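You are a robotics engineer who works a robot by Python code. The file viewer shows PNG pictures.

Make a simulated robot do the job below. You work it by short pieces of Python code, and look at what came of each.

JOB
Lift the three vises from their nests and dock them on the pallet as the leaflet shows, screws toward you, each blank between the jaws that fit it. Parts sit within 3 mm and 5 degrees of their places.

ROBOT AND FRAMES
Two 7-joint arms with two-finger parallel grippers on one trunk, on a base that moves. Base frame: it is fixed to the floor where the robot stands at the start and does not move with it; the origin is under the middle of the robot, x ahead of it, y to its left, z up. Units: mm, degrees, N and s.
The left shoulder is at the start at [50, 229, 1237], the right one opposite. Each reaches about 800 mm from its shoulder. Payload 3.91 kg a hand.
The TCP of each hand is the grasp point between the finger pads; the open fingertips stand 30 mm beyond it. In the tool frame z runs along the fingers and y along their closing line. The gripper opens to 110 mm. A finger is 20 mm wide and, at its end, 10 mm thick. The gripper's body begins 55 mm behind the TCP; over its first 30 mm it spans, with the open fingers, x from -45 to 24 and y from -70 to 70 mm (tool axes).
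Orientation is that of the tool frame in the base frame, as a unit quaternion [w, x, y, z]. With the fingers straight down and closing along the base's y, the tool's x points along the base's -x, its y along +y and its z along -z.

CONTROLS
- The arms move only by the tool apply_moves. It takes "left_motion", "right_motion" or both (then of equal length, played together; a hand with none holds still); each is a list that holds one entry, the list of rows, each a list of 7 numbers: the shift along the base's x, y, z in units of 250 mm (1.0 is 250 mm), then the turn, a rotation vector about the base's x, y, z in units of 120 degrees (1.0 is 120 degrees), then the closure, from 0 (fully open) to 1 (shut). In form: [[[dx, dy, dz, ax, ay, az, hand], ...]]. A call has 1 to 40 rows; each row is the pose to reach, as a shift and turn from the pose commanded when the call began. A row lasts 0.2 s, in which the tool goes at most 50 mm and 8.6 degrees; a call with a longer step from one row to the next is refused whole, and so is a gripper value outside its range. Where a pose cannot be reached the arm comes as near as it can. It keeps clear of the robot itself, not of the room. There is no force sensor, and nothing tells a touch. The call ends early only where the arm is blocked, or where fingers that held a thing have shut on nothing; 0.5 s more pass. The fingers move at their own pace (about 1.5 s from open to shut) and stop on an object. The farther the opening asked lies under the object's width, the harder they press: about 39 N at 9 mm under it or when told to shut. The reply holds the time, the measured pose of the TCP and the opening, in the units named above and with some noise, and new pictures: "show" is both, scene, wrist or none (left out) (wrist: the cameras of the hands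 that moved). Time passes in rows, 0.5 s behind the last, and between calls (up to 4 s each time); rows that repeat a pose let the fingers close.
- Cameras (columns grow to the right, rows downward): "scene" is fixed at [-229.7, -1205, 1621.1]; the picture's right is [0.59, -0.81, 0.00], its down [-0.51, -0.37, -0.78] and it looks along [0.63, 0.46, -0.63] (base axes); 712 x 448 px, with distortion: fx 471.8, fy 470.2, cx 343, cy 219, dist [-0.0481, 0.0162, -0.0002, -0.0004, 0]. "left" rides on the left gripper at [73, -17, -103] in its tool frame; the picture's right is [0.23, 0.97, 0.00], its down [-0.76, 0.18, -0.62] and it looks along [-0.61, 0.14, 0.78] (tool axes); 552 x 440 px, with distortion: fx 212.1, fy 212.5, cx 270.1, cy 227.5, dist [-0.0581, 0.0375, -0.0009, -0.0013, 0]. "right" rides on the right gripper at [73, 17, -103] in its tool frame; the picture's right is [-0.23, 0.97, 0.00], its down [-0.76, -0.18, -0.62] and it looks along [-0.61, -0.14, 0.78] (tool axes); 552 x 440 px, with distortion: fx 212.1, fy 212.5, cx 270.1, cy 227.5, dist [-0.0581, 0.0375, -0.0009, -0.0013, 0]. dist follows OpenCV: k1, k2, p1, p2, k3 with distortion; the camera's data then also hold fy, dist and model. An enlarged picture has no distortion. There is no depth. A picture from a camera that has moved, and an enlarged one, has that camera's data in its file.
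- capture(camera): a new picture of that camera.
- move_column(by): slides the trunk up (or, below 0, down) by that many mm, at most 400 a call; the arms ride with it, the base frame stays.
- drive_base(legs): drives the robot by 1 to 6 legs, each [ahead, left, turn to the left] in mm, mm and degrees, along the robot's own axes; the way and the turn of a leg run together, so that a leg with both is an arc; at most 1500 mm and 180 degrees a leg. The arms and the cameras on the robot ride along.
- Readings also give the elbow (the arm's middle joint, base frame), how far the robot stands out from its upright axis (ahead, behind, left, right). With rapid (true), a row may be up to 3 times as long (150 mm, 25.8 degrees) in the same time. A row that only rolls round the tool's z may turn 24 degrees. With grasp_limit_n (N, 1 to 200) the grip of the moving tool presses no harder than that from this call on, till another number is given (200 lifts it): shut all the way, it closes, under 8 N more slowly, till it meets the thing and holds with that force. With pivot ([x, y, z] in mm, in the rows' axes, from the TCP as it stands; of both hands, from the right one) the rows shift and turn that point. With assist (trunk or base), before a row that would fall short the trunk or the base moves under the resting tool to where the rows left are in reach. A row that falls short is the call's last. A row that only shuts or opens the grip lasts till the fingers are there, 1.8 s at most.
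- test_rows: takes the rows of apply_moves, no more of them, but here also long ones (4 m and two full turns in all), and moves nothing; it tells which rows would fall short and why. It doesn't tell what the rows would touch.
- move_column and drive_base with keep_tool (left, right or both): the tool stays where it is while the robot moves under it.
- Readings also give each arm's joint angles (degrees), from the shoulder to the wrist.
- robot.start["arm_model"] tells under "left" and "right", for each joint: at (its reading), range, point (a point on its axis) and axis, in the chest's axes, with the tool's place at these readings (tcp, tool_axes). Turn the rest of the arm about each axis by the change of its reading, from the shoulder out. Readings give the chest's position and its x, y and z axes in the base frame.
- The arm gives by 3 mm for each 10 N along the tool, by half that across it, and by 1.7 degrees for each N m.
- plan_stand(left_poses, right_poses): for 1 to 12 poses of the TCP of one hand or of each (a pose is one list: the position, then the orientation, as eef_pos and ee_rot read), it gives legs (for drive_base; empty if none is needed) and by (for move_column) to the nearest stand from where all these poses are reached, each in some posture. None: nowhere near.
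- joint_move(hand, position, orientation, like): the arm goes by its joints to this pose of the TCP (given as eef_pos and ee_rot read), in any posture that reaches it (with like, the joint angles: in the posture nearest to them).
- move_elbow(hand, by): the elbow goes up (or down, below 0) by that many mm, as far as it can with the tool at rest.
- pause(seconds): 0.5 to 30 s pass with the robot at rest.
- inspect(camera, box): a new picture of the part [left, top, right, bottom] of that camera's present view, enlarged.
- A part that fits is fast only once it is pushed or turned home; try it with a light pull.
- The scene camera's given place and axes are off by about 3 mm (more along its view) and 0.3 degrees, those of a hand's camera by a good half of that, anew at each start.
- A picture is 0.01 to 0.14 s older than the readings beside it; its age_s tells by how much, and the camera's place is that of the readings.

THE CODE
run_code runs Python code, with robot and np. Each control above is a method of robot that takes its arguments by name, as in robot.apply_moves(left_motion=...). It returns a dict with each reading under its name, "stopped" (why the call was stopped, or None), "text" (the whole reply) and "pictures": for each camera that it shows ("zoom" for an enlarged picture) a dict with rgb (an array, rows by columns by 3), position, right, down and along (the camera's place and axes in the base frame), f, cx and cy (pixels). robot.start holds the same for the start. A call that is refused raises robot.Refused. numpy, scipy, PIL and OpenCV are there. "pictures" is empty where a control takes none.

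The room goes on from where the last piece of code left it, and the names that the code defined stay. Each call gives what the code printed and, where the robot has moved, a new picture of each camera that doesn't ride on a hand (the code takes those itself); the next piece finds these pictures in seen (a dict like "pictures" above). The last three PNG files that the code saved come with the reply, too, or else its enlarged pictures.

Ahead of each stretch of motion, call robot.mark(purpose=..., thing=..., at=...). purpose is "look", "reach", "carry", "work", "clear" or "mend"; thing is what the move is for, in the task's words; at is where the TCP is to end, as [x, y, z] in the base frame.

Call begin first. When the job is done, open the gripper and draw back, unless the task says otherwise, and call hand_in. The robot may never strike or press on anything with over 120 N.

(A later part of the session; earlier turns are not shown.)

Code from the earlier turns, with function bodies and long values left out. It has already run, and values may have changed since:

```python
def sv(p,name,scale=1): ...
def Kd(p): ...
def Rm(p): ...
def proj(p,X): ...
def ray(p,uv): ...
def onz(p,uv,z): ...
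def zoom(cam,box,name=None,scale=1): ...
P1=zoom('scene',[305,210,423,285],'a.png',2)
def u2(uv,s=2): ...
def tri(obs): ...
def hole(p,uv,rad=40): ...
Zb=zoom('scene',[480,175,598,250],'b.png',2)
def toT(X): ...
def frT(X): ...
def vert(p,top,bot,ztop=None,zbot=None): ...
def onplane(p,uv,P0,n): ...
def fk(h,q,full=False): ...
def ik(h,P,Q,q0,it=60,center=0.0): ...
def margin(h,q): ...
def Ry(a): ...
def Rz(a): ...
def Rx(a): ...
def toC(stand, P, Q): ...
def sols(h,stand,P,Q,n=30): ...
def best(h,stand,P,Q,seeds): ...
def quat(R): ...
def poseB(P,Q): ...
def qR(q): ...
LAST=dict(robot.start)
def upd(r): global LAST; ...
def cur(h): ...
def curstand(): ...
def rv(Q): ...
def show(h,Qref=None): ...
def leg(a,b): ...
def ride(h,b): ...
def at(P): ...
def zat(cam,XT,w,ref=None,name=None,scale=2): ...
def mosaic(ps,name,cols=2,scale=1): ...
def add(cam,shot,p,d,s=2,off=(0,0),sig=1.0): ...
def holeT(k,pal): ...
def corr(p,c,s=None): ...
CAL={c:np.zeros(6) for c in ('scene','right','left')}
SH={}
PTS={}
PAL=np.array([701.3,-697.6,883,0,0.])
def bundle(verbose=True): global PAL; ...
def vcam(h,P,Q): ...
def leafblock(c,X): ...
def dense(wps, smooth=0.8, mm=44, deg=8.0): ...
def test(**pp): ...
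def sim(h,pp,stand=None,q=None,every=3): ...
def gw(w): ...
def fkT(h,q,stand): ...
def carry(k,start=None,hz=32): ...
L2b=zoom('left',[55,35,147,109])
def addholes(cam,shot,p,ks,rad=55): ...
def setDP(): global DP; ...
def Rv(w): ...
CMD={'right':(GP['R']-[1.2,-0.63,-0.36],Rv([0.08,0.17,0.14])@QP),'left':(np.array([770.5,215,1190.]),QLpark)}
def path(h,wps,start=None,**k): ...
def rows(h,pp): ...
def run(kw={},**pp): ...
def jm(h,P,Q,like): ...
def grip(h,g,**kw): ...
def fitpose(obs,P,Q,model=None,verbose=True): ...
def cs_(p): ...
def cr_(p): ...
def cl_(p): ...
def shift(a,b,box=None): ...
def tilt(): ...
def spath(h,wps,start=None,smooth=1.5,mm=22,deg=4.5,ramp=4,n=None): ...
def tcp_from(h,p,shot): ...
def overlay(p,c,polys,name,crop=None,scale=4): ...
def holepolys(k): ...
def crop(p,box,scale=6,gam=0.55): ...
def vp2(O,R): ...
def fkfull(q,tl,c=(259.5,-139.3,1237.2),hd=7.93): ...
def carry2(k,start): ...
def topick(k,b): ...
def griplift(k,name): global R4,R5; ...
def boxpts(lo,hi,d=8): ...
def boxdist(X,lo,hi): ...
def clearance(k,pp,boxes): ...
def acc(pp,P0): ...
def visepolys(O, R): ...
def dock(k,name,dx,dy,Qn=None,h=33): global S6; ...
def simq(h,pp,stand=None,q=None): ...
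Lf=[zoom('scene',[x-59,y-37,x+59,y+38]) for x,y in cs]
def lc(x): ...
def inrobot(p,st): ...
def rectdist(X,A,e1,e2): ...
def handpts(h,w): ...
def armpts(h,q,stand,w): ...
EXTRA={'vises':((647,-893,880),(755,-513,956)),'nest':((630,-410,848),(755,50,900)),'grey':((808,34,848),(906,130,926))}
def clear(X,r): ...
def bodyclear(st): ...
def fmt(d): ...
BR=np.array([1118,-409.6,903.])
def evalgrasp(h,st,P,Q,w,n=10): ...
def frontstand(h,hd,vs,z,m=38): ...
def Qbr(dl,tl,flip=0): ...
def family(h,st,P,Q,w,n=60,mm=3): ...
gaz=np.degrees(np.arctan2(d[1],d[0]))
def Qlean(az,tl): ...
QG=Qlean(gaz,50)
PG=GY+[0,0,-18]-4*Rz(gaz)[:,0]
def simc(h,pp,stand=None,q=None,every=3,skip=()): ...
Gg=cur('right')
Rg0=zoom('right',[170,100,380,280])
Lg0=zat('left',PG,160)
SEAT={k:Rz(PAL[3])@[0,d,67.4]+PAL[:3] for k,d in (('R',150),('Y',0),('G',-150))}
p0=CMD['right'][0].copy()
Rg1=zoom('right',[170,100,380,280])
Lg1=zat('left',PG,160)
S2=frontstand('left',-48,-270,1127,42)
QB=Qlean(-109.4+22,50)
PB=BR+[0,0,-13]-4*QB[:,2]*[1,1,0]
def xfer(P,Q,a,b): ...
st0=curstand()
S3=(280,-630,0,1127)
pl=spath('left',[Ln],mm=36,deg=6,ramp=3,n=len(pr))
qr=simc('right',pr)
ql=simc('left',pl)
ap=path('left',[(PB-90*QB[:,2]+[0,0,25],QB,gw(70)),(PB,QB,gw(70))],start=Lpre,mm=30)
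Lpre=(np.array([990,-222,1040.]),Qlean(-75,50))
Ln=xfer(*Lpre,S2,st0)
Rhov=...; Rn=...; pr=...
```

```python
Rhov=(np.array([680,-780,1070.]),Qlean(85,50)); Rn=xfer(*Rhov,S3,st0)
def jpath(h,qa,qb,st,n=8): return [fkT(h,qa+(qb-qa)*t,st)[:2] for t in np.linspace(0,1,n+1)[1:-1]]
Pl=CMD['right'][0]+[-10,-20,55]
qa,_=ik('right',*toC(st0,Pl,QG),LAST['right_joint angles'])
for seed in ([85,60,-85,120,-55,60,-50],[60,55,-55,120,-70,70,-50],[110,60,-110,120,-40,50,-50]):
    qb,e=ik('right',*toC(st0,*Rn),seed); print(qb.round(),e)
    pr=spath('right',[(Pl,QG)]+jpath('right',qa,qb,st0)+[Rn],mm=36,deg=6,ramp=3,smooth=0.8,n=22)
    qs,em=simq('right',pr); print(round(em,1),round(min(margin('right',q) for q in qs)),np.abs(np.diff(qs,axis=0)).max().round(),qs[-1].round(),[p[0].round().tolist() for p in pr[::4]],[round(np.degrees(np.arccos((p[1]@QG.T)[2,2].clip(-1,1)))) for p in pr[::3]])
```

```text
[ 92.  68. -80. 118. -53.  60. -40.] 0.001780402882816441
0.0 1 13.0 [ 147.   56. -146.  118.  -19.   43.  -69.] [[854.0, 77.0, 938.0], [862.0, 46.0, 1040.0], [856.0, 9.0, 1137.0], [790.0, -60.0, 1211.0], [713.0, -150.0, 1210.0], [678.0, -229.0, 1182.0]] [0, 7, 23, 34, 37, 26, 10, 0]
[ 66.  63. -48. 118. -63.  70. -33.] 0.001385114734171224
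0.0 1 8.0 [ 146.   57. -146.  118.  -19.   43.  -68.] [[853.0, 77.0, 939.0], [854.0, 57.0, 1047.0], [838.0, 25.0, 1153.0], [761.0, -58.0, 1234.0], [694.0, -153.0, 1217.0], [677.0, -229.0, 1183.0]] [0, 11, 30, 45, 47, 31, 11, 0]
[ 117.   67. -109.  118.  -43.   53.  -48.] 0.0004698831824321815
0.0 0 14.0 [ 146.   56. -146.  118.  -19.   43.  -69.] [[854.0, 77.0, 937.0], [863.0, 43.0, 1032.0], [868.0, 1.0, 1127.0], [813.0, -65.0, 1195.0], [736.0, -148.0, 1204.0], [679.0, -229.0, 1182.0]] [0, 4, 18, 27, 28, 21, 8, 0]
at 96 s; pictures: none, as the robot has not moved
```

```python
pl=path('left',[(Ln[0],Ln[1],gw(74))])
pr=spath('right',[(CMD['right'][0]+[-30,-50,90],QG)],mm=30,ramp=2); pr+=[pr[-1]]*(len(pl)-len(pr))
robot.mark(purpose='carry',thing='grey blank',at=at(Rn[0]))
run(left=pl,right=pr)
qb,e=ik('right',*toC(curstand(),*Rn),[85,68,-75,118,-55,60,-40]); print(qb)
jm('right',Rn[0],Rn[1],qb)
def drive(S_,h,purpose,thing):
    a=curstand(); robot.mark(purpose=purpose,thing=thing,at=ride(h,S_))
    r=upd(robot.drive_base(legs=[leg(a,S_)])); b_=curstand()
    for k in CMD:
        pred=xfer(*CMD[k],a,b_); m=cur(k); print(k,'pred-meas',pred[0]-m[0],rv(pred[1]@m[1].T)); CMD[k]=((pred[0]+2*m[0])/3,pred[1]); show(k)
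    extra=[l for l in r['text'].split('\n') if l.split(':')[0] not in robot.start]
    if extra: print(extra)
if not LAST['stopped']:
    for t in np.linspace(0,1,6):
        st=np.array(st0)*(1-t)+np.array(S2)*t; st[3]=st0[3] if t<1 else S2[3]
        print(st.round(),fmt(clear(*armpts('left',np.array(LAST['left_joint angles']),st,70))),fmt(clear(*armpts('right',np.array(LAST['right_joint angles']),st,34))))
    drive(S2,'left','reach','brass blank')
    print(bodyclear(curstand()))
    L5=robot.capture(camera='left')['pictures']['left']; sv(L5,'a.png',2)
    Rg2=zoom('right',[170,100,380,280]); mosaic([Rg1,Rg2],'b.png')
```

```text
left T [ 493.18  496.63 1151.2 ] ('roterr', array([-0.36, -0.13, -0.1 ])) w 73.9 q [ 86.2 116.7 -81.9  90.2 -45.7  66.2 -60.9] elbow [ 120.  362. 1250.] stand [ 259.75 -139.8     7.93 1237.8 ] t 100.5
   off aim [ 0.63 -0.64  0.2 ]
right T [ 824.6    28.93 1022.8 ] ('roterr', array([-0.12,  0.11, -0.  ])) w 34.0 q [  83.4   11.5  -97.8   82.7   44.3  -44.1 -123.4] elbow [ 647. -362. 1198.] stand [ 259.75 -139.8     7.93 1237.8 ] t 100.5
   off aim [ 0.22  0.01 -0.02]
["left joints allow a turn about the tool's z of: [120.0, -300.0]", "right joints allow a turn about the tool's z of: [260.0, -110.0]"]
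[ 87.13  67.57 -73.86 117.7  -55.06  61.4  -38.98]
Traceback (most recent call last):
  File "code66", line 7, in <module>
    jm('right',Rn[0],Rn[1],qb)
    ~~^^^^^^^^^^^^^^^^^^^^^^^^
  File "code24", line 22, in jm
    r=_jm(h,P,Q,like); CMD[h]=cur(h) if r['stopped'] else (np.array(P,float),Q); return r
  File "code20", line 6, in jm
    pb=poseB(P,Q); r=upd(robot.joint_move(hand=h,position=pb[:3],orientation=pb[3:],like=[float(x) for x in like])); show(h,Q); print('   off aim',cur(h)[0]-P); return r
                         ~~~~~~~~~~~~~~~~^^^^^^^^^^^^^^^^^^^^^^^^^^^^^^^^^^^^^^^^^^^^^^^^^^^^^^^^^^^^^^^^^^^^^^^^^
Refused: it found no way there; nothing moved
at 101 s; pictures: scene
```

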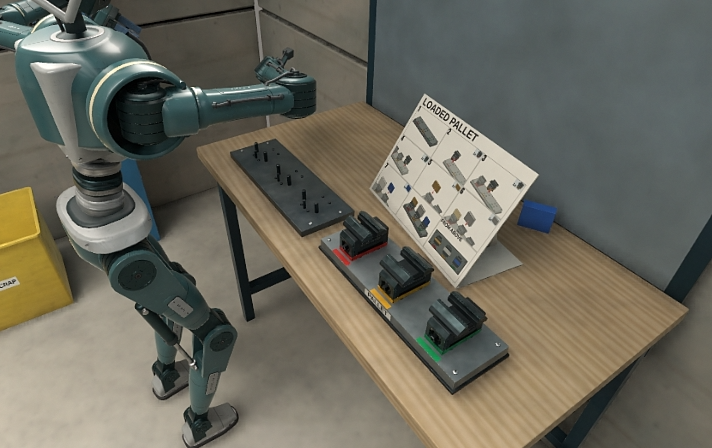

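```python
st0=curstand(); qa=np.array(LAST['right_joint angles'])
for seed in ([60,55,-55,120,-70,70,-50],[30,45,-10,120,-90,80,-40]):
    qb,e=ik('right',*toC(st0,*Rn),seed); print(qb.round(),e)
    pr=spath('right',jpath('right',qa,qb,st0)+[Rn],mm=40,deg=7,ramp=3,smooth=0.8)
    qs,em=simq('right',pr); print(len(pr),round(em,1),qs[-1].round()); test(right=pr)
# ways that first draw the hand back and to the right, then turn it
for hv,azf in (((640,-800,1060),85),((640,-850,1060),80),((680,-780,1070),85)):
  Rn_=xfer(np.array(hv,float),Qlean(azf,50),S3,st0)
  for mid,az,tl in (((790,-60,1040),75,65),((790,-60,1030),85,60),((780,-120,1040),85,65),((800,-20,1030),80,55),((800,-20,1030),90,65)):
    pr=spath('right',[(mid,Qlean(az,tl)),Rn_],mm=40,deg=7,ramp=3,smooth=1.0)
    qs,em=simq('right',pr); print(hv,mid,az,tl,len(pr),round(em,1),round(min(margin('right',q) for q in qs)),np.abs(np.diff(qs,axis=0)).max().round(),qs[-1].round())
```

```text
[ 66.  63. -48. 118. -63.  70. -33.] 0.0013937679759251783
21 0.0 [ 145.   57. -145.  118.  -21.   43.  -67.]
every row is in reach
[ 46.  43. -17. 118. -78.  93. -25.] 0.0008840337998192208
26 0.0 [ 131.   64. -126.  118.  -35.   48.  -55.]
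every row is in reach
(640, -800, 1060) (790, -60, 1040) 75 65 15 0.0 1 25.0 [ 150.   69. -146.  126.  -32.   47.  -59.]
(640, -800, 1060) (790, -60, 1030) 85 60 16 0.0 0 31.0 [ 150.   69. -146.  126.  -32.   47.  -59.]
(640, -800, 1060) (780, -120, 1040) 85 65 15 0.0 3 26.0 [ 148.   70. -144.  126.  -33.   47.  -58.]
(640, -800, 1060) (800, -20, 1030) 80 55 16 80.7 0 99.0 [ 150.   69. -147.  126.  -32.   46.  -60.]
(640, -800, 1060) (800, -20, 1030) 90 65 18 0.0 0 27.0 [ 150.   69. -147.  126.  -32.   47.  -60.]
(640, -850, 1060) (790, -60, 1040) 75 65 16 0.0 1 27.0 [ 153.   83. -145.  124.  -43.   57.  -52.]
(640, -850, 1060) (790, -60, 1030) 85 60 17 0.0 0 33.0 [ 154.   82. -147.  124.  -43.   57.  -52.]
(640, -850, 1060) (780, -120, 1040) 85 65 16 0.0 3 28.0 [ 151.   83. -143.  124.  -43.   57.  -52.]
(640, -850, 1060) (800, -20, 1030) 80 55 17 55.6 0 76.0 [ 154.   82. -147.  124.  -43.   57.  -52.]
(640, -850, 1060) (800, -20, 1030) 90 65 19 0.0 0 28.0 [ 153.   82. -145.  124.  -43.   57.  -52.]
(680, -780, 1070) (790, -60, 1040) 75 65 14 0.0 0 18.0 [ 146.   57. -146.  118.  -19.   43.  -68.]
(680, -780, 1070) (790, -60, 1030) 85 60 15 0.0 1 31.0 [ 147.   56. -146.  118.  -19.   43.  -69.]
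(680, -780, 1070) (780, -120, 1040) 85 65 14 0.0 2 25.0 [ 145.   57. -145.  118.  -21.   43.  -67.]
(680, -780, 1070) (800, -20, 1030) 80 55 15 72.2 0 67.0 [ 147.   56. -147.  118.  -18.   43.  -69.]
(680, -780, 1070) (800, -20, 1030) 90 65 17 0.0 0 26.0 [ 147.   56. -146.  118.  -19.   43.  -69.]
at 101 s; pictures: scene
```

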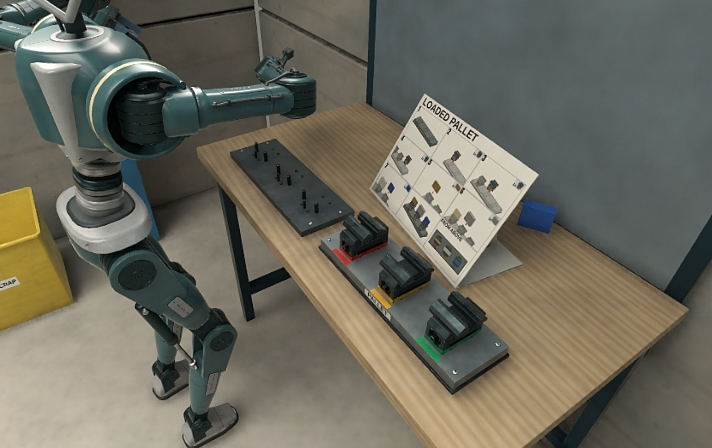

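```python
Rhov=(np.array([670,-800,1070.]),Qlean(85,50)); Rn=xfer(*Rhov,S3,st0)
pr=spath('right',[((790,-60,1055),Qlean(72,70)),Rn],mm=38,deg=6,ramp=3,smooth=1.0)
fin=[xfer(np.array([704,-706,z]),Qlean(90,50),S3,st0)+(1,) for z in (1050,1000)]
t=robot.test_rows(right_motion=rows('right',pr+fin))['text']; print(len(pr),t)
def drive(S_,h,purpose,thing):
    a=curstand(); robot.mark(purpose=purpose,thing=thing,at=ride(h,S_))
    r=upd(robot.drive_base(legs=[leg(a,S_)])); b_=curstand()
    for k in CMD:
        pred=xfer(*CMD[k],a,b_); m=cur(k); print(k,'pred-meas',pred[0]-m[0],rv(pred[1]@m[1].T)); CMD[k]=((pred[0]+2*m[0])/3,pred[1]); show(k)
    extra=[l for l in r['text'].split('\n') if l.split(':')[0] not in robot.start]
    if extra: print(extra)
def drivecheck(S_,wl=70,wr=34):
    a=np.array(curstand()); m=1e9
    for t in np.linspace(0,1,8):
        st=a*(1-t)+np.array(S_)*t; st[3]=a[3] if t<1 else S_[3]
        cl=clear(*armpts('left',np.array(LAST['left_joint angles']),st,wl)); cr=clear(*armpts('right',np.array(LAST['right_joint angles']),st,wr))
        m=min(m,*cl.values(),*cr.values(),bodyclear(st)); print(st.round(),round(bodyclear(st)),fmt(cl),fmt(cr))
    return m
if t.startswith('every'):
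    robot.mark(purpose='carry',thing='grey blank',at=at(Rn[0]))
    run(right=pr)
    if not LAST['stopped'] and drivecheck(S2)>35:
        drive(S2,'left','reach','brass blank')
        print(bodyclear(curstand()))
        L5=robot.capture(camera='left')['pictures']['left']; sv(L5,'a.png',2)
        Rg2=zoom('right',[170,100,380,280]); mosaic([Rg1,Rg2],'b.png')
```

```text
16 every row is in reach
right T [ 669.73 -255.46 1181.5 ] ('roterr', array([-0.07, -0.15,  0.05])) w 34.0 q [ 146.9   63.2 -144.6  118.9  -25.8   47.5  -64.9] elbow [ 472. -613. 1356.] stand [ 259.53 -139.78    7.93 1237.4 ] t 104.0
   off aim [ 0.25 -1.11  0.7 ]
["right joints allow a turn about the tool's z of: [230.0, -120.0]"]
[ 260. -140.    8. 1237.] 185 {} {}
[ 270. -175.   -0. 1237.] 179 {} {}
[ 280. -210.   -8. 1237.] 164 {} {}
[ 291. -245.  -16. 1237.] 134 {} {}
[ 301. -280.  -24. 1237.] 105 {} {}
[ 311. -316.  -32. 1237.] 80 {} {}
[ 322. -351.  -40. 1237.] 59 {} {}
[ 332. -386.  -48. 1127.] 42 {'leaf': 87} {}
right pred-meas [0.51 1.56 1.8 ] [-0.02  0.19  0.01]
right T [ 466.57 -789.64 1180.5 ]  w 34.0 q [ 146.9   63.1 -144.6  118.9  -25.7   47.3  -64.8] elbow [  59. -824. 1354.] stand [ 332.68 -384.2   -48.05 1238.9 ] t 107.2
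left pred-meas [1.81 1.33 1.8 ] [ 0.22 -0.3   0.11]
left T [ 989.25 -222.25 1150.7 ]  w 73.9 q [ 87.9 116.6 -82.8  90.3 -46.6  66.7 -60.4] elbow [ 668.   13. 1245.] stand [ 332.68 -384.2   -48.05 1238.9 ] t 107.2
41.79128537077945
b.png tile 552 443
at 107 s; pictures: scene, a.png, b.png
```

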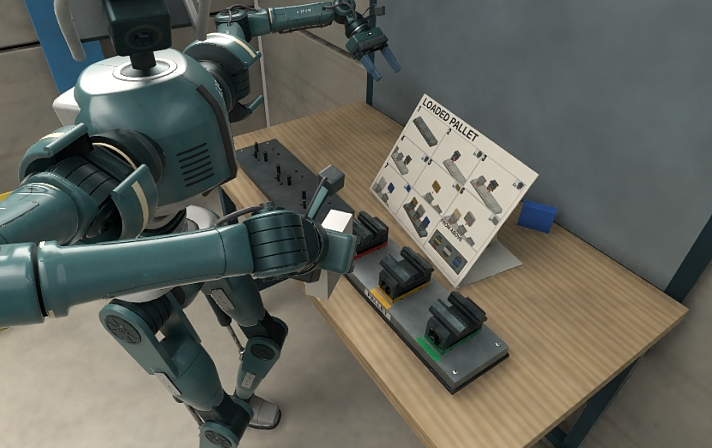

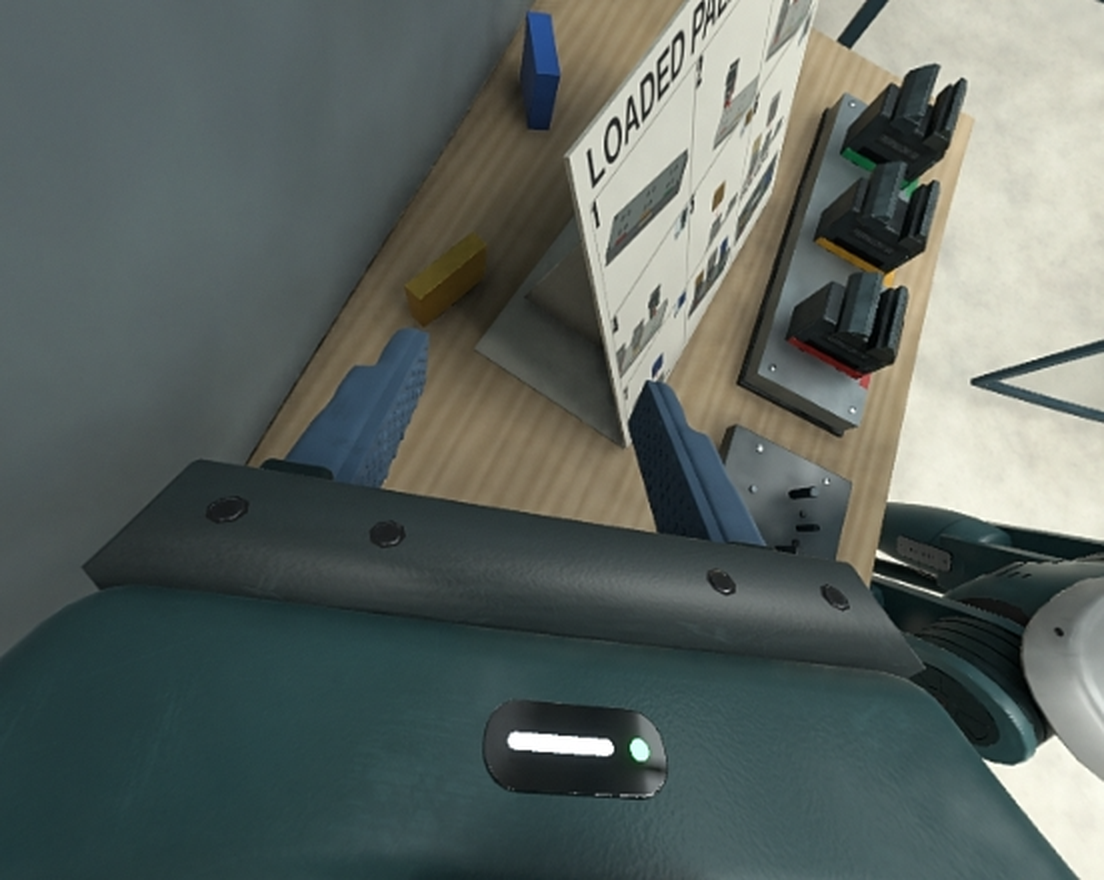

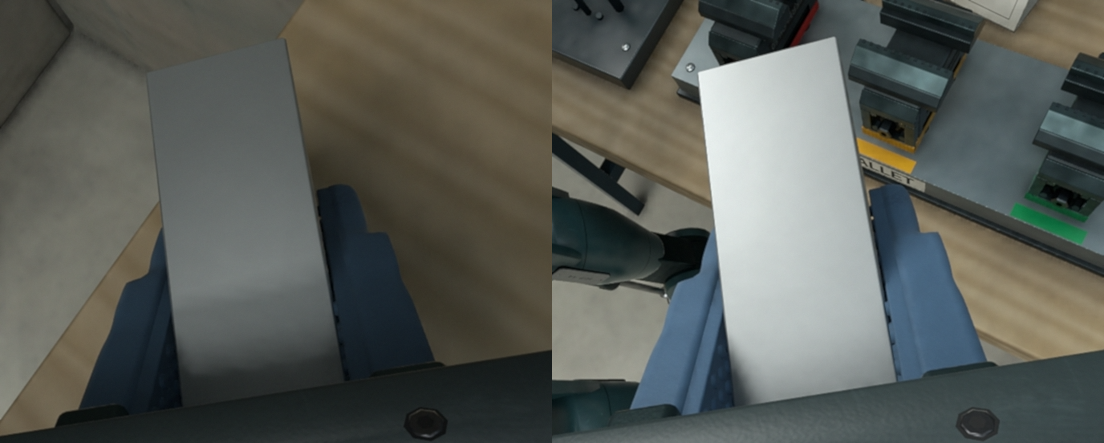

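```python
L5b=zoom('left',[180,105,290,193]); L5u=zoom('left',[215,0,325,88]); L5p=zoom('left',[345,130,465,226]); L5n=zoom('left',[345,195,437,269])
mosaic([L5b,L5u,L5p,L5n],'a.png',2,1.5)
R15=robot.capture(camera='right')['pictures']['right']; sv(R15,'b.png',2)
```

```text
a.png tile 552 443
at 107 s; pictures: a.png, b.png
```

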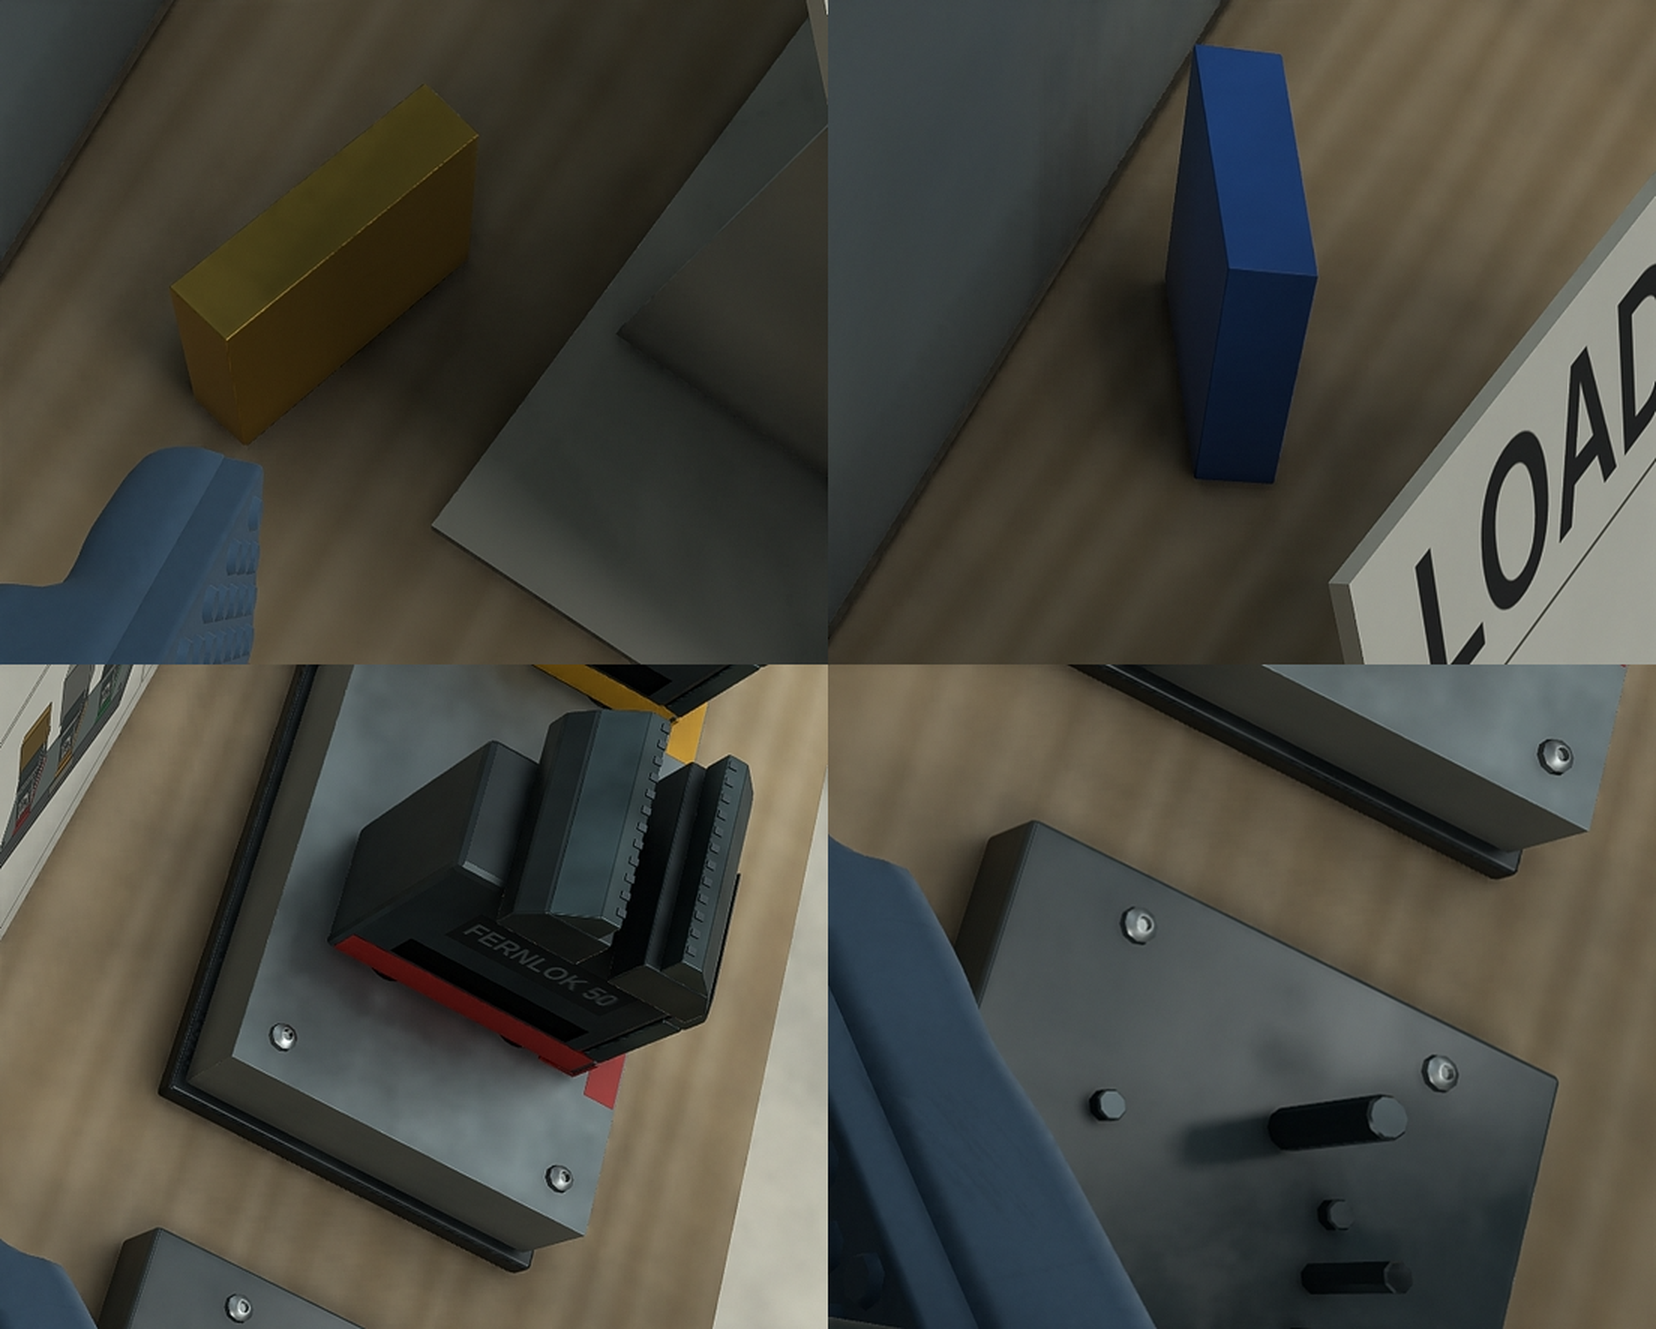

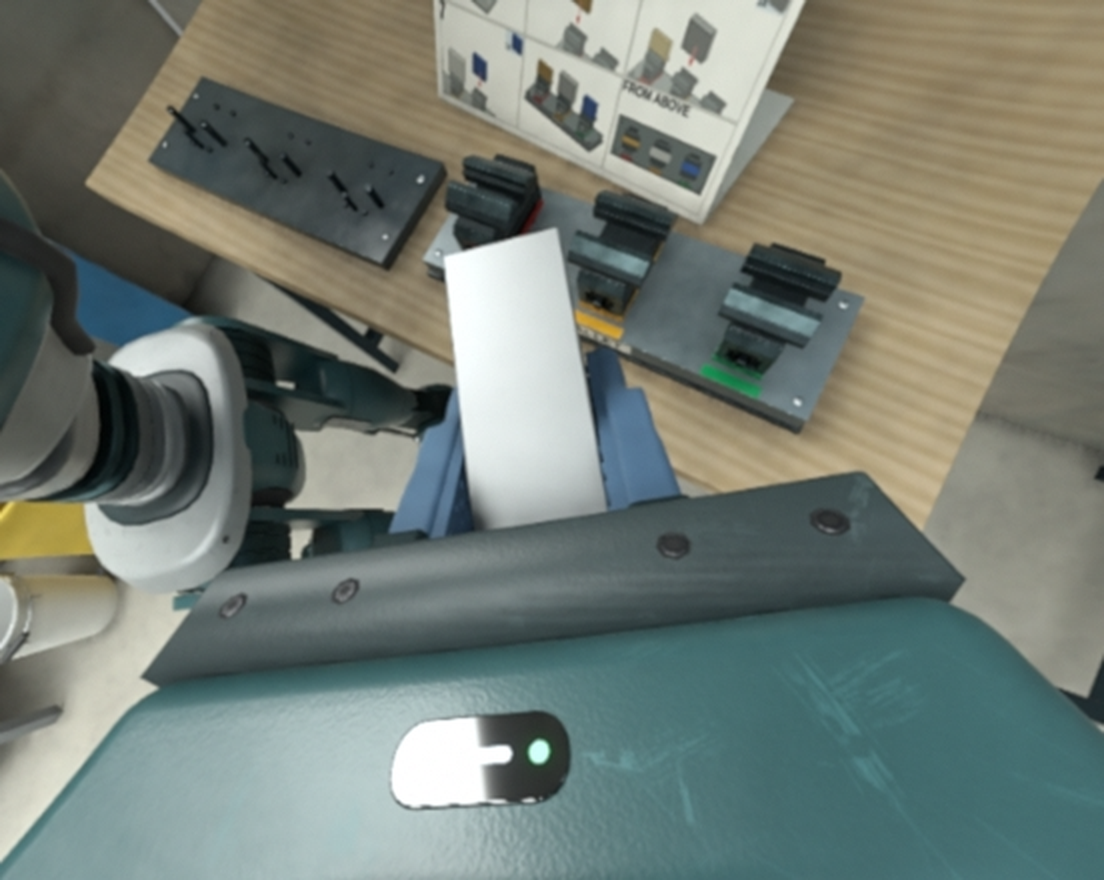

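```python
add('left','l5',L5b,{'A1':(479,136),'A2':(228,340),'A3':(171,287),'A4':(425,84),'A10':(467,259),'A20':(247,445),'A30':(193,394)},1.5)
add('left','l2',L2b,{'A1':(245,197),'A2':(457,488),'A3':(447,531),'A4':(237,244),'A10':(435,204),'A20':(628,479),'A30':(617,518)},1.5)
add('left','l5',L5u,{'B1':(1318,276),'B2':(1282,55),'B3':(1195,44),'B4':(1229,268),'B10':(1273,484),'Ltl':(1348,584)},1.5,(828,0))
add('scene',None,Zb,{'B4':(535,297)}); add('scene',None,Lf[0],{'Ltl':(351,224)},1)
add('left','l5',L5p,{'Pfl':(231,1056),'Pnl':(584,1237)},1.5,(0,664.5)); add('scene',None,P1,{'Pnl':(196,344),'Pfl':(765,109)})
add('left','l5',L5n,{'Nfr':(1143,923),'Nnr':(1447,1072)},1.5,(828,664.5))
bundle(False); print(SH['l5'])
for n in ['A1','A2','A3','A4','A10','A20','A30','B1','B2','B3','B4','B10','Ltl','Pfl','Pnl','Pfr']: print(n,PTS[n])
def blank(k):
    A=np.array([PTS[k+str(i)] for i in (1,2,3,4)]); l=(A[1]-A[0]+A[2]-A[3])/2; t=(A[2]-A[1]+A[3]-A[0])/2
    return A.mean(0),np.degrees(np.arctan2(l[1],l[0])),np.linalg.norm(l),np.linalg.norm(t)
print(blank('A'),blank('B')); BR,baz=blank('A')[:2]; BL=blank('B')[0]
c=corr(L5b,CAL['left'],SH['l5']); print('strut/foot/wall',toT(onz(c,u2([(617,332),(431,526),(0,278),(173,0)],1.5),850)))
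QB=Qlean(baz-180+18,50); PB=BR+[0,0,-12.5]-4*QB[:,2]*[1,1,0]
st=np.array(curstand()); st[3]=1127
Ls=(CMD['left'][0]+[0,0,-110],CMD['left'][1])
ap=path('left',[(PB-125*QB[:,2]+[-8,0,15],QB,gw(66)),(PB-60*QB[:,2]+[0,0,22],QB,gw(66)),(PB,QB,gw(66))],start=Ls,mm=28,smooth=0.6)
simc('left',ap,stand=st,every=2)
print(np.linalg.norm(toC(st,PB-190*QB[:,2],QB)[0]-[50,229,0]))
def fingerpts(w): return np.vstack([boxpts((-10,w/2,-55),(10,w/2+14,30),4),boxpts((-10,-w/2-14,-55),(10,-w/2,30),4),boxpts((-24,-54,-75),(24,54,-55),4),boxpts((-45,-30,-85),(-24,30,-55),4)])
print('to blank',[round(boxdist((fingerpts(66)@Q.T+P-BR)@Rz(baz),(-45,-9,-55),(45,9,0)).min()) for P,Q,g in ap])
```

```text
rms 0.46995838185462935 PAL [ 704.12 -702.62  880.52   -0.06    0.24] +- [0.34 0.32 0.41 0.04 0.84]
{'scene': array([-0.99,  2.57, -4.2 ,  0.03, -0.3 ,  0.06]), 'right': array([ 1.17, -0.38,  1.82, -0.14,  0.1 ,  0.23]), 'left': array([ 0.05,  0.79,  2.24,  0.07, -0.04, -0.02])}
[ 0.1  -0.04  0.05 -0.02 -0.03  0.02]
A1 [1093.23 -444.99  903.41]
A2 [1122.78 -361.76  903.08]
A3 [1140.94 -367.77  903.17]
A4 [1111.27 -451.88  903.48]
A10 [1093.16 -444.92  849.36]
A20 [1122.75 -361.53  848.98]
A30 [1142.74 -369.58  846.86]
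B1 [1110.06 -670.58  912.42]
B2 [1150.52 -738.49  912.41]
B3 [1173.24 -725.01  912.68]
B4 [1132.67 -656.89  912.47]
B10 [1110.13 -670.31  848.26]
Ltl [1025.36 -357.33 1113.15]
Pfl [ 774.53 -472.97  880.09]
Pnl [ 634.75 -472.64  880.26]
Pfr [ 774.72 -932.4   879.45]
(array([1117.05, -406.6 ,  903.29]), np.float64(70.51533432320221), np.float64(88.74880455561915), np.float64(19.21670021203394)) (array([1141.62, -697.74,  912.5 ]), np.float64(-59.21662398255329), np.float64(79.16913265717476), np.float64(26.4257145377943))
strut/foot/wall [[1044.81 -444.9   850.  ]
 [1067.07 -363.4   850.  ]
 [1202.35 -374.17  850.  ]
 [1202.58 -477.24  850.  ]]
Traceback (most recent call last):
  File "code70", line 19, in <module>
    simc('left',ap,stand=st,every=2)
    ~~~~^^^^^^^^^^^^^^^^^^^^^^^^^^^^
  File "code60", line 6, in simc
    stand=stand or curstand(); q=np.array(LAST[h+'_joint angles']) if q is None else q; mins={}
          ^^^^^^^^^^^^^^^^^^^
ValueError: The truth value of an array with more than one element is ambiguous. Use a.any() or a.all()
at 107 s; pictures: none, as the robot has not moved
```

```python
st=tuple(st)
simc('left',ap,stand=st,every=2)
print(np.linalg.norm(toC(st,PB-190*QB[:,2],QB)[0]-[50,229,0]))
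def fingerpts(w): return np.vstack([boxpts((-10,w/2,-55),(10,w/2+14,30),4),boxpts((-10,-w/2-14,-55),(10,-w/2,30),4),boxpts((-24,-54,-75),(24,54,-55),4),boxpts((-45,-30,-85),(-24,30,-55),4)])
print('to blank',[round(boxdist((fingerpts(66)@Q.T+P-BR)@Rz(baz),(-45,-9.6,-55),(45,9.6,0)).min()) for P,Q,g in ap])
```

```text
0 [ 999. -229. 1037.] [ 88. 114. -83.  88. -47.  67. -61.] m 33 e 0.0 elb [ 681.    7. 1134.] {}
2 [1039. -256. 1019.] [ 88. 103. -86.  76. -45.  70. -69.] m 44 e 0.0 elb [ 730.  -25. 1130.] {}
4 [1081. -286. 1000.] [ 88.  90. -89.  58. -41.  75. -78.] m 40 e 0.0 elb [ 780.  -76. 1127.] {}
6 [1113. -322.  976.] [ 85.  76. -90.  40. -37.  80. -87.] m 35 e 0.0 elb [ 819. -139. 1119.] {'wall': 26}
8 [1118. -365.  941.] [ 80.  71. -91.  37. -33.  75. -89.] m 35 e 0.0 elb [ 829. -166. 1106.] {'wall': 20}
10 [1117. -396.  901.] [ 75.  66. -91.  35. -30.  70. -91.] m 33 e 0.0 elb [ 834. -189. 1089.] {'wall': 21, 'strut': 40, 'table': 23}
11 [1117. -404.  891.] [ 74.  64. -91.  34. -29.  70. -92.] m 32 e 0.0 elb [ 835. -196. 1084.] {'wall': 21, 'strut': 34, 'table': 13}
min {'wall': 20, 'leaf': 61, 'strut': 34, 'table': 13}
595.6099844725834
to blank [182, 160, 135, 112, 92, 74, 53, 31, 17, 14, 12, 11]
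at 107 s; pictures: none, as the robot has not moved
```

```python
QB=Qlean(baz-180+20,50); PB=BR+[0,0,-12.5]-4*QB[:,2]*[1,1,0]
robot.mark(purpose='reach',thing='brass blank',at=at(PB))
def column(by):
    upd(robot.move_column(by=by))
    for k in CMD:
        pred=CMD[k][0]+[0,0,by]; print(k,'pred-meas',pred-cur(k)[0]); CMD[k]=((pred+cur(k)[0])/2 if np.linalg.norm(pred-cur(k)[0])<4 else cur(k)[0],CMD[k][1]); show(k)
column(-110)
ap=path('left',[(PB-125*QB[:,2]+[-8,0,15],QB,gw(68)),(PB-60*QB[:,2]+[0,0,22],QB,gw(68)),(PB,QB,gw(68))],mm=28,smooth=0.6)
simc('left',ap,every=4); t=robot.test_rows(left_motion=rows('left',ap))['text']; print(t)
if t.startswith('every') and not LAST['stopped']:
    run(left=ap)
    L6=robot.capture(camera='left')['pictures']['left']; sv(L6,'a.png',2)
```

```text
right pred-meas [ 2.48 -0.2  -1.  ]
right T [ 464.26 -788.92 1072.1 ]  w 34.0 q [ 147.2   63.1 -144.6  118.9  -25.6   47.5  -64.6] elbow [  54. -827. 1247.] stand [ 332.41 -384.62  -48.06 1126.7 ] t 109.1
left pred-meas [ 1.13  0.75 -0.3 ]
left T [ 988.73 -222.55 1041.6 ]  w 73.9 q [ 87.6 116.6 -82.4  90.3 -46.6  66.8 -60.3] elbow [ 669.   13. 1134.] stand [ 332.41 -384.62  -48.06 1126.7 ] t 109.1
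0 [ 999. -229. 1037.] [ 88. 114. -83.  88. -47.  67. -61.] m 33 e 0.0 elb [ 680.    7. 1134.] {}
4 [1079. -287. 1000.] [ 87.  91. -89.  60. -41.  73. -77.] m 42 e 0.0 elb [ 776.  -72. 1127.] {}
8 [1116. -365.  941.] [ 80.  73. -91.  42. -33.  71. -86.] m 40 e 0.0 elb [ 825. -155. 1108.] {'wall': 27}
11 [1117. -404.  891.] [ 74.  66. -91.  37. -29.  66. -90.] m 35 e 0.0 elb [ 833. -187. 1086.] {'wall': 26, 'strut': 33, 'table': 13}
min {'wall': 26, 'leaf': 60, 'strut': 33, 'table': 13}
every row is in reach
left T [1118.54 -403.34  890.3 ] ('roterr', array([-0.38,  0.46, -0.17])) w 67.9 q [ 73.6  65.4 -91.1  35.6 -27.9  67.5 -90.4] elbow [ 835. -190. 1087.] stand [ 332.41 -384.62  -48.06 1126.9 ] t 111.9
   off aim [ 1.51  0.19 -0.49]
["left joints allow a turn about the tool's z of: [80.0, -270.0]"]
at 112 s; pictures: scene, a.png
```

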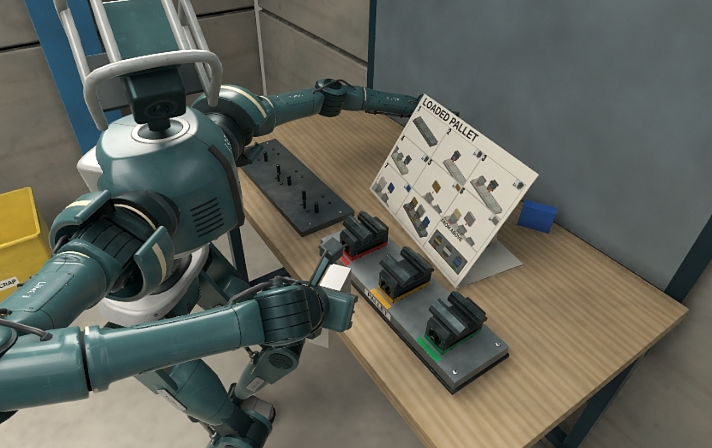

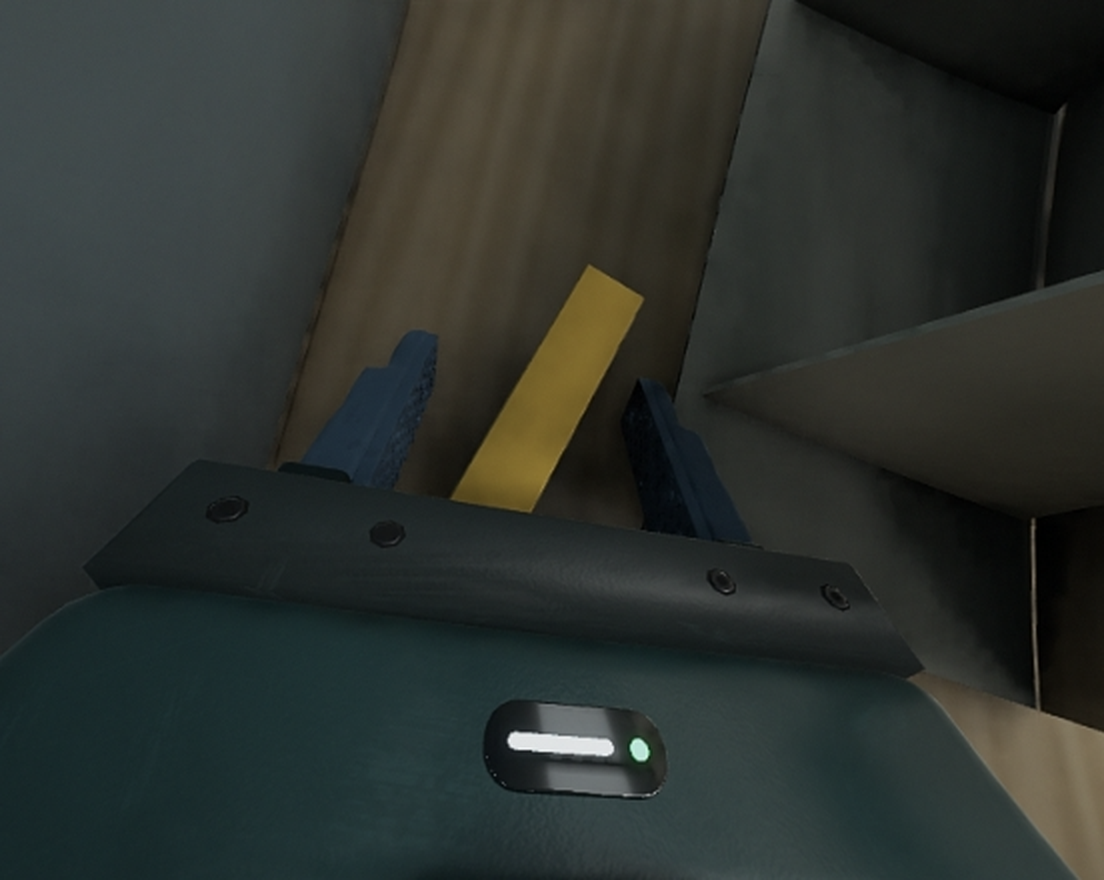

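```python
p0,Qc=CMD['left']
run(left=[(p0,Qc,gw(w)) for w in (52,44,37,30,23,0)]); print('tilt',tilt())
Lb0=zoom('left',[170,100,380,280],'a.png',2); Bg=cur('left')
```

```text
left T [1118.07 -403.52  890.3 ] ('roterr', array([-0.17,  0.32, -0.18])) w 20.0 q [ 73.7  65.7 -91.1  36.2 -28.4  67.1 -90.2] elbow [ 833. -187. 1086.] stand [ 332.32 -384.66  -48.06 1126.9 ] t 115.4
   off aim [ 1.04  0.01 -0.49]
["left joints allow a turn about the tool's z of: [80.0, -270.0]"]
tilt [-0.04 -0.45]
at 115 s; pictures: scene, a.png
```

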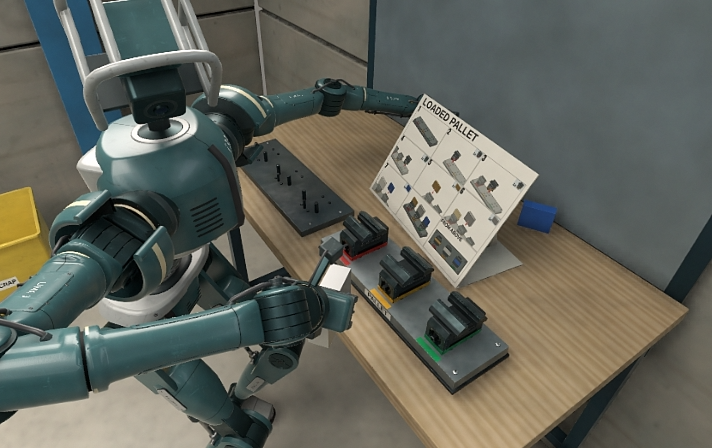

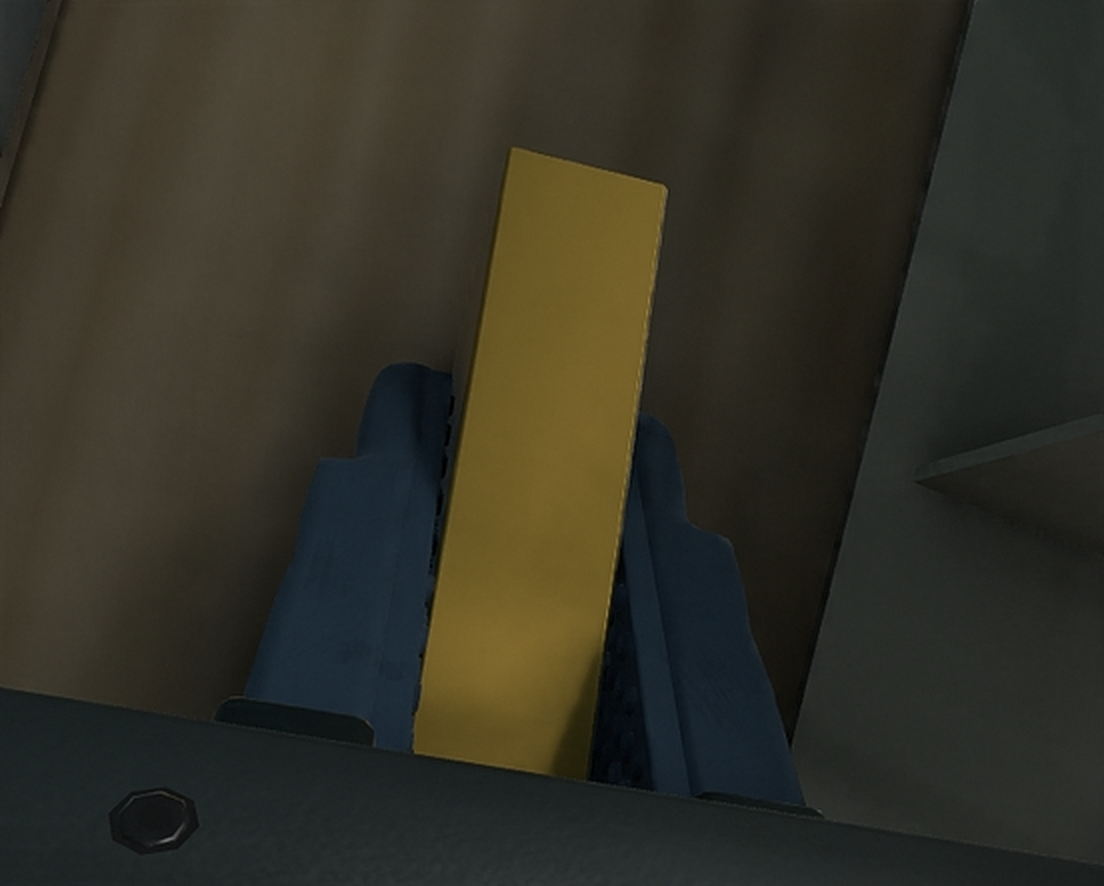

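```python
c=cl_(Lb0); X=toT(onz(c,u2([(512,148),(668,186),(418,753),(588,778)]),903.3)); Xl=(X-Bg[0])@Rz(baz-160); print(Xl)
BRoff=Xl[:2,0].mean()-44.5; print('centre ahead of TCP',BRoff)
c=cr_(Rg0); X=toT(onz(c,u2([(219,109),(429,57),(273,608),(519,570)],1.5),925.9)); Xg=(X-Gg[0])@Rz(gaz); print(Xg); GYoff=Xg[:2,0].mean()-51.4; print(GYoff)
held=(boxpts((BRoff-45,-10,-42),(BRoff+45,10,13),6)@Rz(baz-160).T)@QB
p0=CMD['left'][0].copy()
pp=spath('left',[(p0+[0,3,25],QB),([1105,-300,975],QB),([1010,-245,1020],Qlean(-85,50)),([890,-265,1050],Qlean(-90,50)),([800,-400,1060],Qlean(-100,50))],mm=34,deg=6,ramp=3,smooth=0.7)
print(len(pp),[p[0].round().tolist() for p in pp[:4]]); q=simc('left',pp)
print([round(clear(held@Q.T+P,0)['leaf']) for P,Q,g in pp])
t=robot.test_rows(left_motion=rows('left',pp))['text']; print(t)
PRb=SEAT['R']+[0,BRoff,42]
a_=np.array(curstand())
for s in np.linspace(0,1,9):
    st=tuple(a_*(1-s)+np.array(S3)*s); q,e=ik('left',*toC(st,*pp[-1][:2]),q)
print(q.round(),e)
simc('left',spath('left',[(PRb+[0,0,55],Qlean(-90,50)),(PRb,None)],start=pp[-1][:2]),stand=S3,q=q,every=4)
if t.startswith('every') and min(clear(held@Q.T+P,0)['leaf'] for P,Q,g in pp)>25:
    robot.mark(purpose='carry',thing='brass blank',at=at(PRb))
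    run(left=pp); print('tilt',tilt())
    Lb1=zoom('left',[170,100,380,280]); mosaic([Lb0,Lb1],'a.png',2,1.5)
```

```text
[[ 46.54   8.96  13.  ]
 [ 46.69 -10.32  13.  ]
 [-25.18   8.2   13.  ]
 [-24.96  -9.97  13.  ]]
centre ahead of TCP 2.113822779070425
[[ 52.17  16.15  17.2 ]
 [ 51.78 -17.55  17.2 ]
 [-26.07  16.36  17.2 ]
 [-26.19 -17.29  17.2 ]]
0.5769301350055756
19 [[1117.0, -401.0, 896.0], [1116.0, -392.0, 914.0], [1113.0, -369.0, 934.0], [1110.0, -341.0, 951.0]]
0 [1117. -401.  896.] [ 75.  67. -91.  38. -29.  67. -89.] m 36 e 0.0 elb [ 832. -184. 1089.] {'wall': 26, 'table': 18}
3 [1110. -341.  951.] [ 82.  77. -91.  45. -34.  73. -86.] m 42 e 0.0 elb [ 817. -136. 1113.] {'wall': 34}
6 [1063. -276.  995.] [ 87.  94. -90.  64. -40.  73. -78.] m 42 e 0.0 elb [ 765.  -58. 1127.] {}
9 [ 978. -251. 1028.] [ 88. 112. -85.  89. -44.  71. -68.] m 35 e 0.0 elb [ 689.    2. 1131.] {}
12 [ 888. -275. 1049.] [ 89. 123. -81. 110. -44.  69. -61.] m 24 e 0.0 elb [ 635.   26. 1133.] {}
15 [ 831. -353. 1057.] [ 87. 119. -78. 124. -47.  62. -50.] m 20 e 0.0 elb [ 655.   18. 1138.] {}
18 [ 800. -400. 1060.] [ 86. 114. -75. 130. -50.  57. -42.] m 14 e 0.0 elb [ 683.    5. 1140.] {}
min {'wall': 26, 'leaf': 63, 'strut': 66, 'table': 18}
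[169, 158, 146, 136, 123, 102, 79, 62, 53, 47, 42, 46, 60, 76, 91, 105, 119, 126, 128]
every row is in reach
[ 88.  51. -76.  71. -46.  90. -75.] 0.00048652955415115766
0 [ 799. -402. 1060.] [ 88.  51. -76.  72. -46.  89. -74.] m 26 e 0.0 elb [ 541. -173. 1124.] {}
4 [ 764. -457. 1054.] [ 87.  54. -76.  90. -48.  76. -63.] m 39 e 0.0 elb [ 526. -160. 1120.] {}
8 [ 721. -524. 1044.] [ 87.  55. -79. 106. -55.  61. -47.] m 38 e 0.0 elb [ 525. -159. 1120.] {}
12 [ 705. -550.  992.] [ 83.  54. -83. 112. -62.  52. -43.] m 32 e 0.0 elb [ 527. -162. 1104.] {'vises': 9}
13 [ 704. -551.  990.] [ 82.  54. -84. 112. -62.  51. -43.] m 32 e 0.0 elb [ 527. -162. 1103.] {'vises': 7}
min {'leaf': 120, 'table': 112, 'vises': 7, 'nest': 114}
left T [ 799.89 -399.48 1061.3 ] ('roterr', array([ 0.2,  0.5, -0. ])) w 20.0 q [ 83.  113.9 -73.2 129.9 -48.8  56.6 -43.2] elbow [ 683.    7. 1148.] stand [ 331.37 -384.7   -48.06 1130.  ] t 119.6
   off aim [-0.11  0.52  1.3 ]
["left joints allow a turn about the tool's z of: [140.0, -280.0]"]
tilt [ 0.72 -0.47]
a.png tile 552 443
at 120 s; pictures: scene, a.png
```

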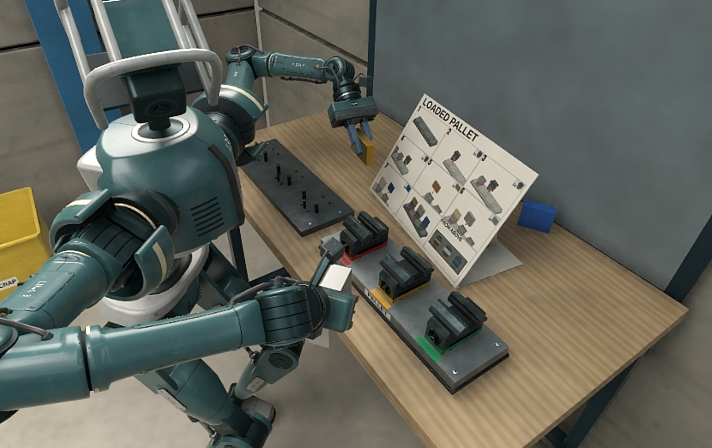

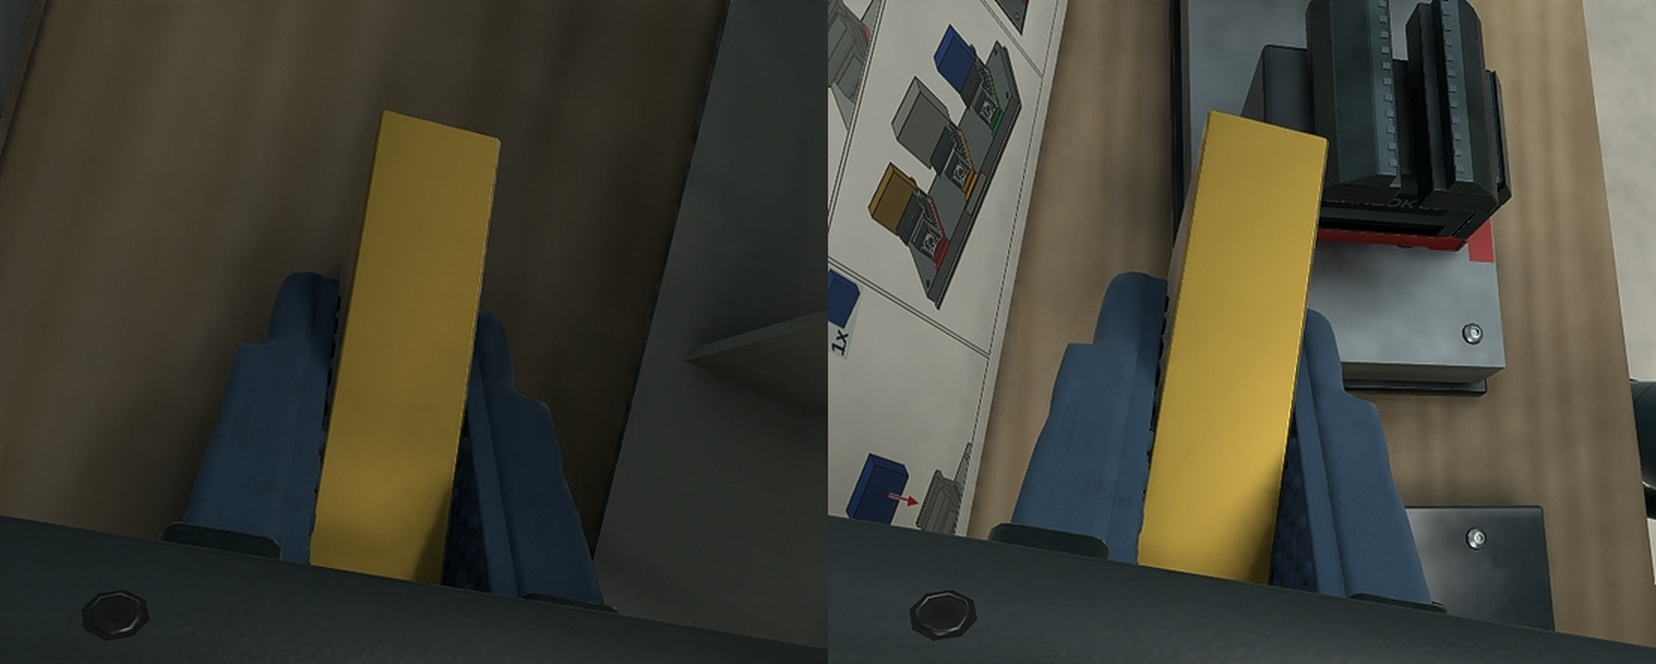

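```python
Sbr=zat('scene',cur('left')[0]+[0,0,10],118,name='a.png'); Bm=cur('left')
a_=curstand(); robot.mark(purpose='carry',thing='brass blank',at=at(PRb))
r=upd(robot.drive_base(legs=[leg(a_,S3)],keep_tool='left')); b_=curstand()
print([l for l in r['text'].split('\n') if l.split(':')[0] not in robot.start])
pred=xfer(*CMD['right'],a_,b_); m=cur('right'); print(pred[0]-m[0],rv(pred[1]@m[1].T)); CMD['right']=((pred[0]+2*m[0])/3,pred[1]); show('right')
show('left',CMD['left'][1]); print(cur('left')[0]-CMD['left'][0])
```

```text
[]
[ 0.69 -0.9  -0.7 ] [-0.09  0.14  0.06]
right T [ 665.04 -809.97 1071.9 ]  w 34.0 q [ 146.8   63.2 -144.7  118.9  -25.8   47.2  -64.9] elbow [  412. -1137.  1244.] stand [ 278.65 -632.98   -1.09 1129.6 ] t 126.8
left T [ 800.58 -411.32 1060.5 ] ('roterr', array([-0.19,  0.45, -1.02])) w 20.0 q [ 86.2  50.5 -73.3  71.4 -47.4  90.6 -74. ] elbow [ 550. -181. 1119.] stand [ 278.65 -632.98   -1.09 1129.6 ] t 126.8
[  0.58 -11.32   0.5 ]
at 127 s; pictures: scene, a.png
```

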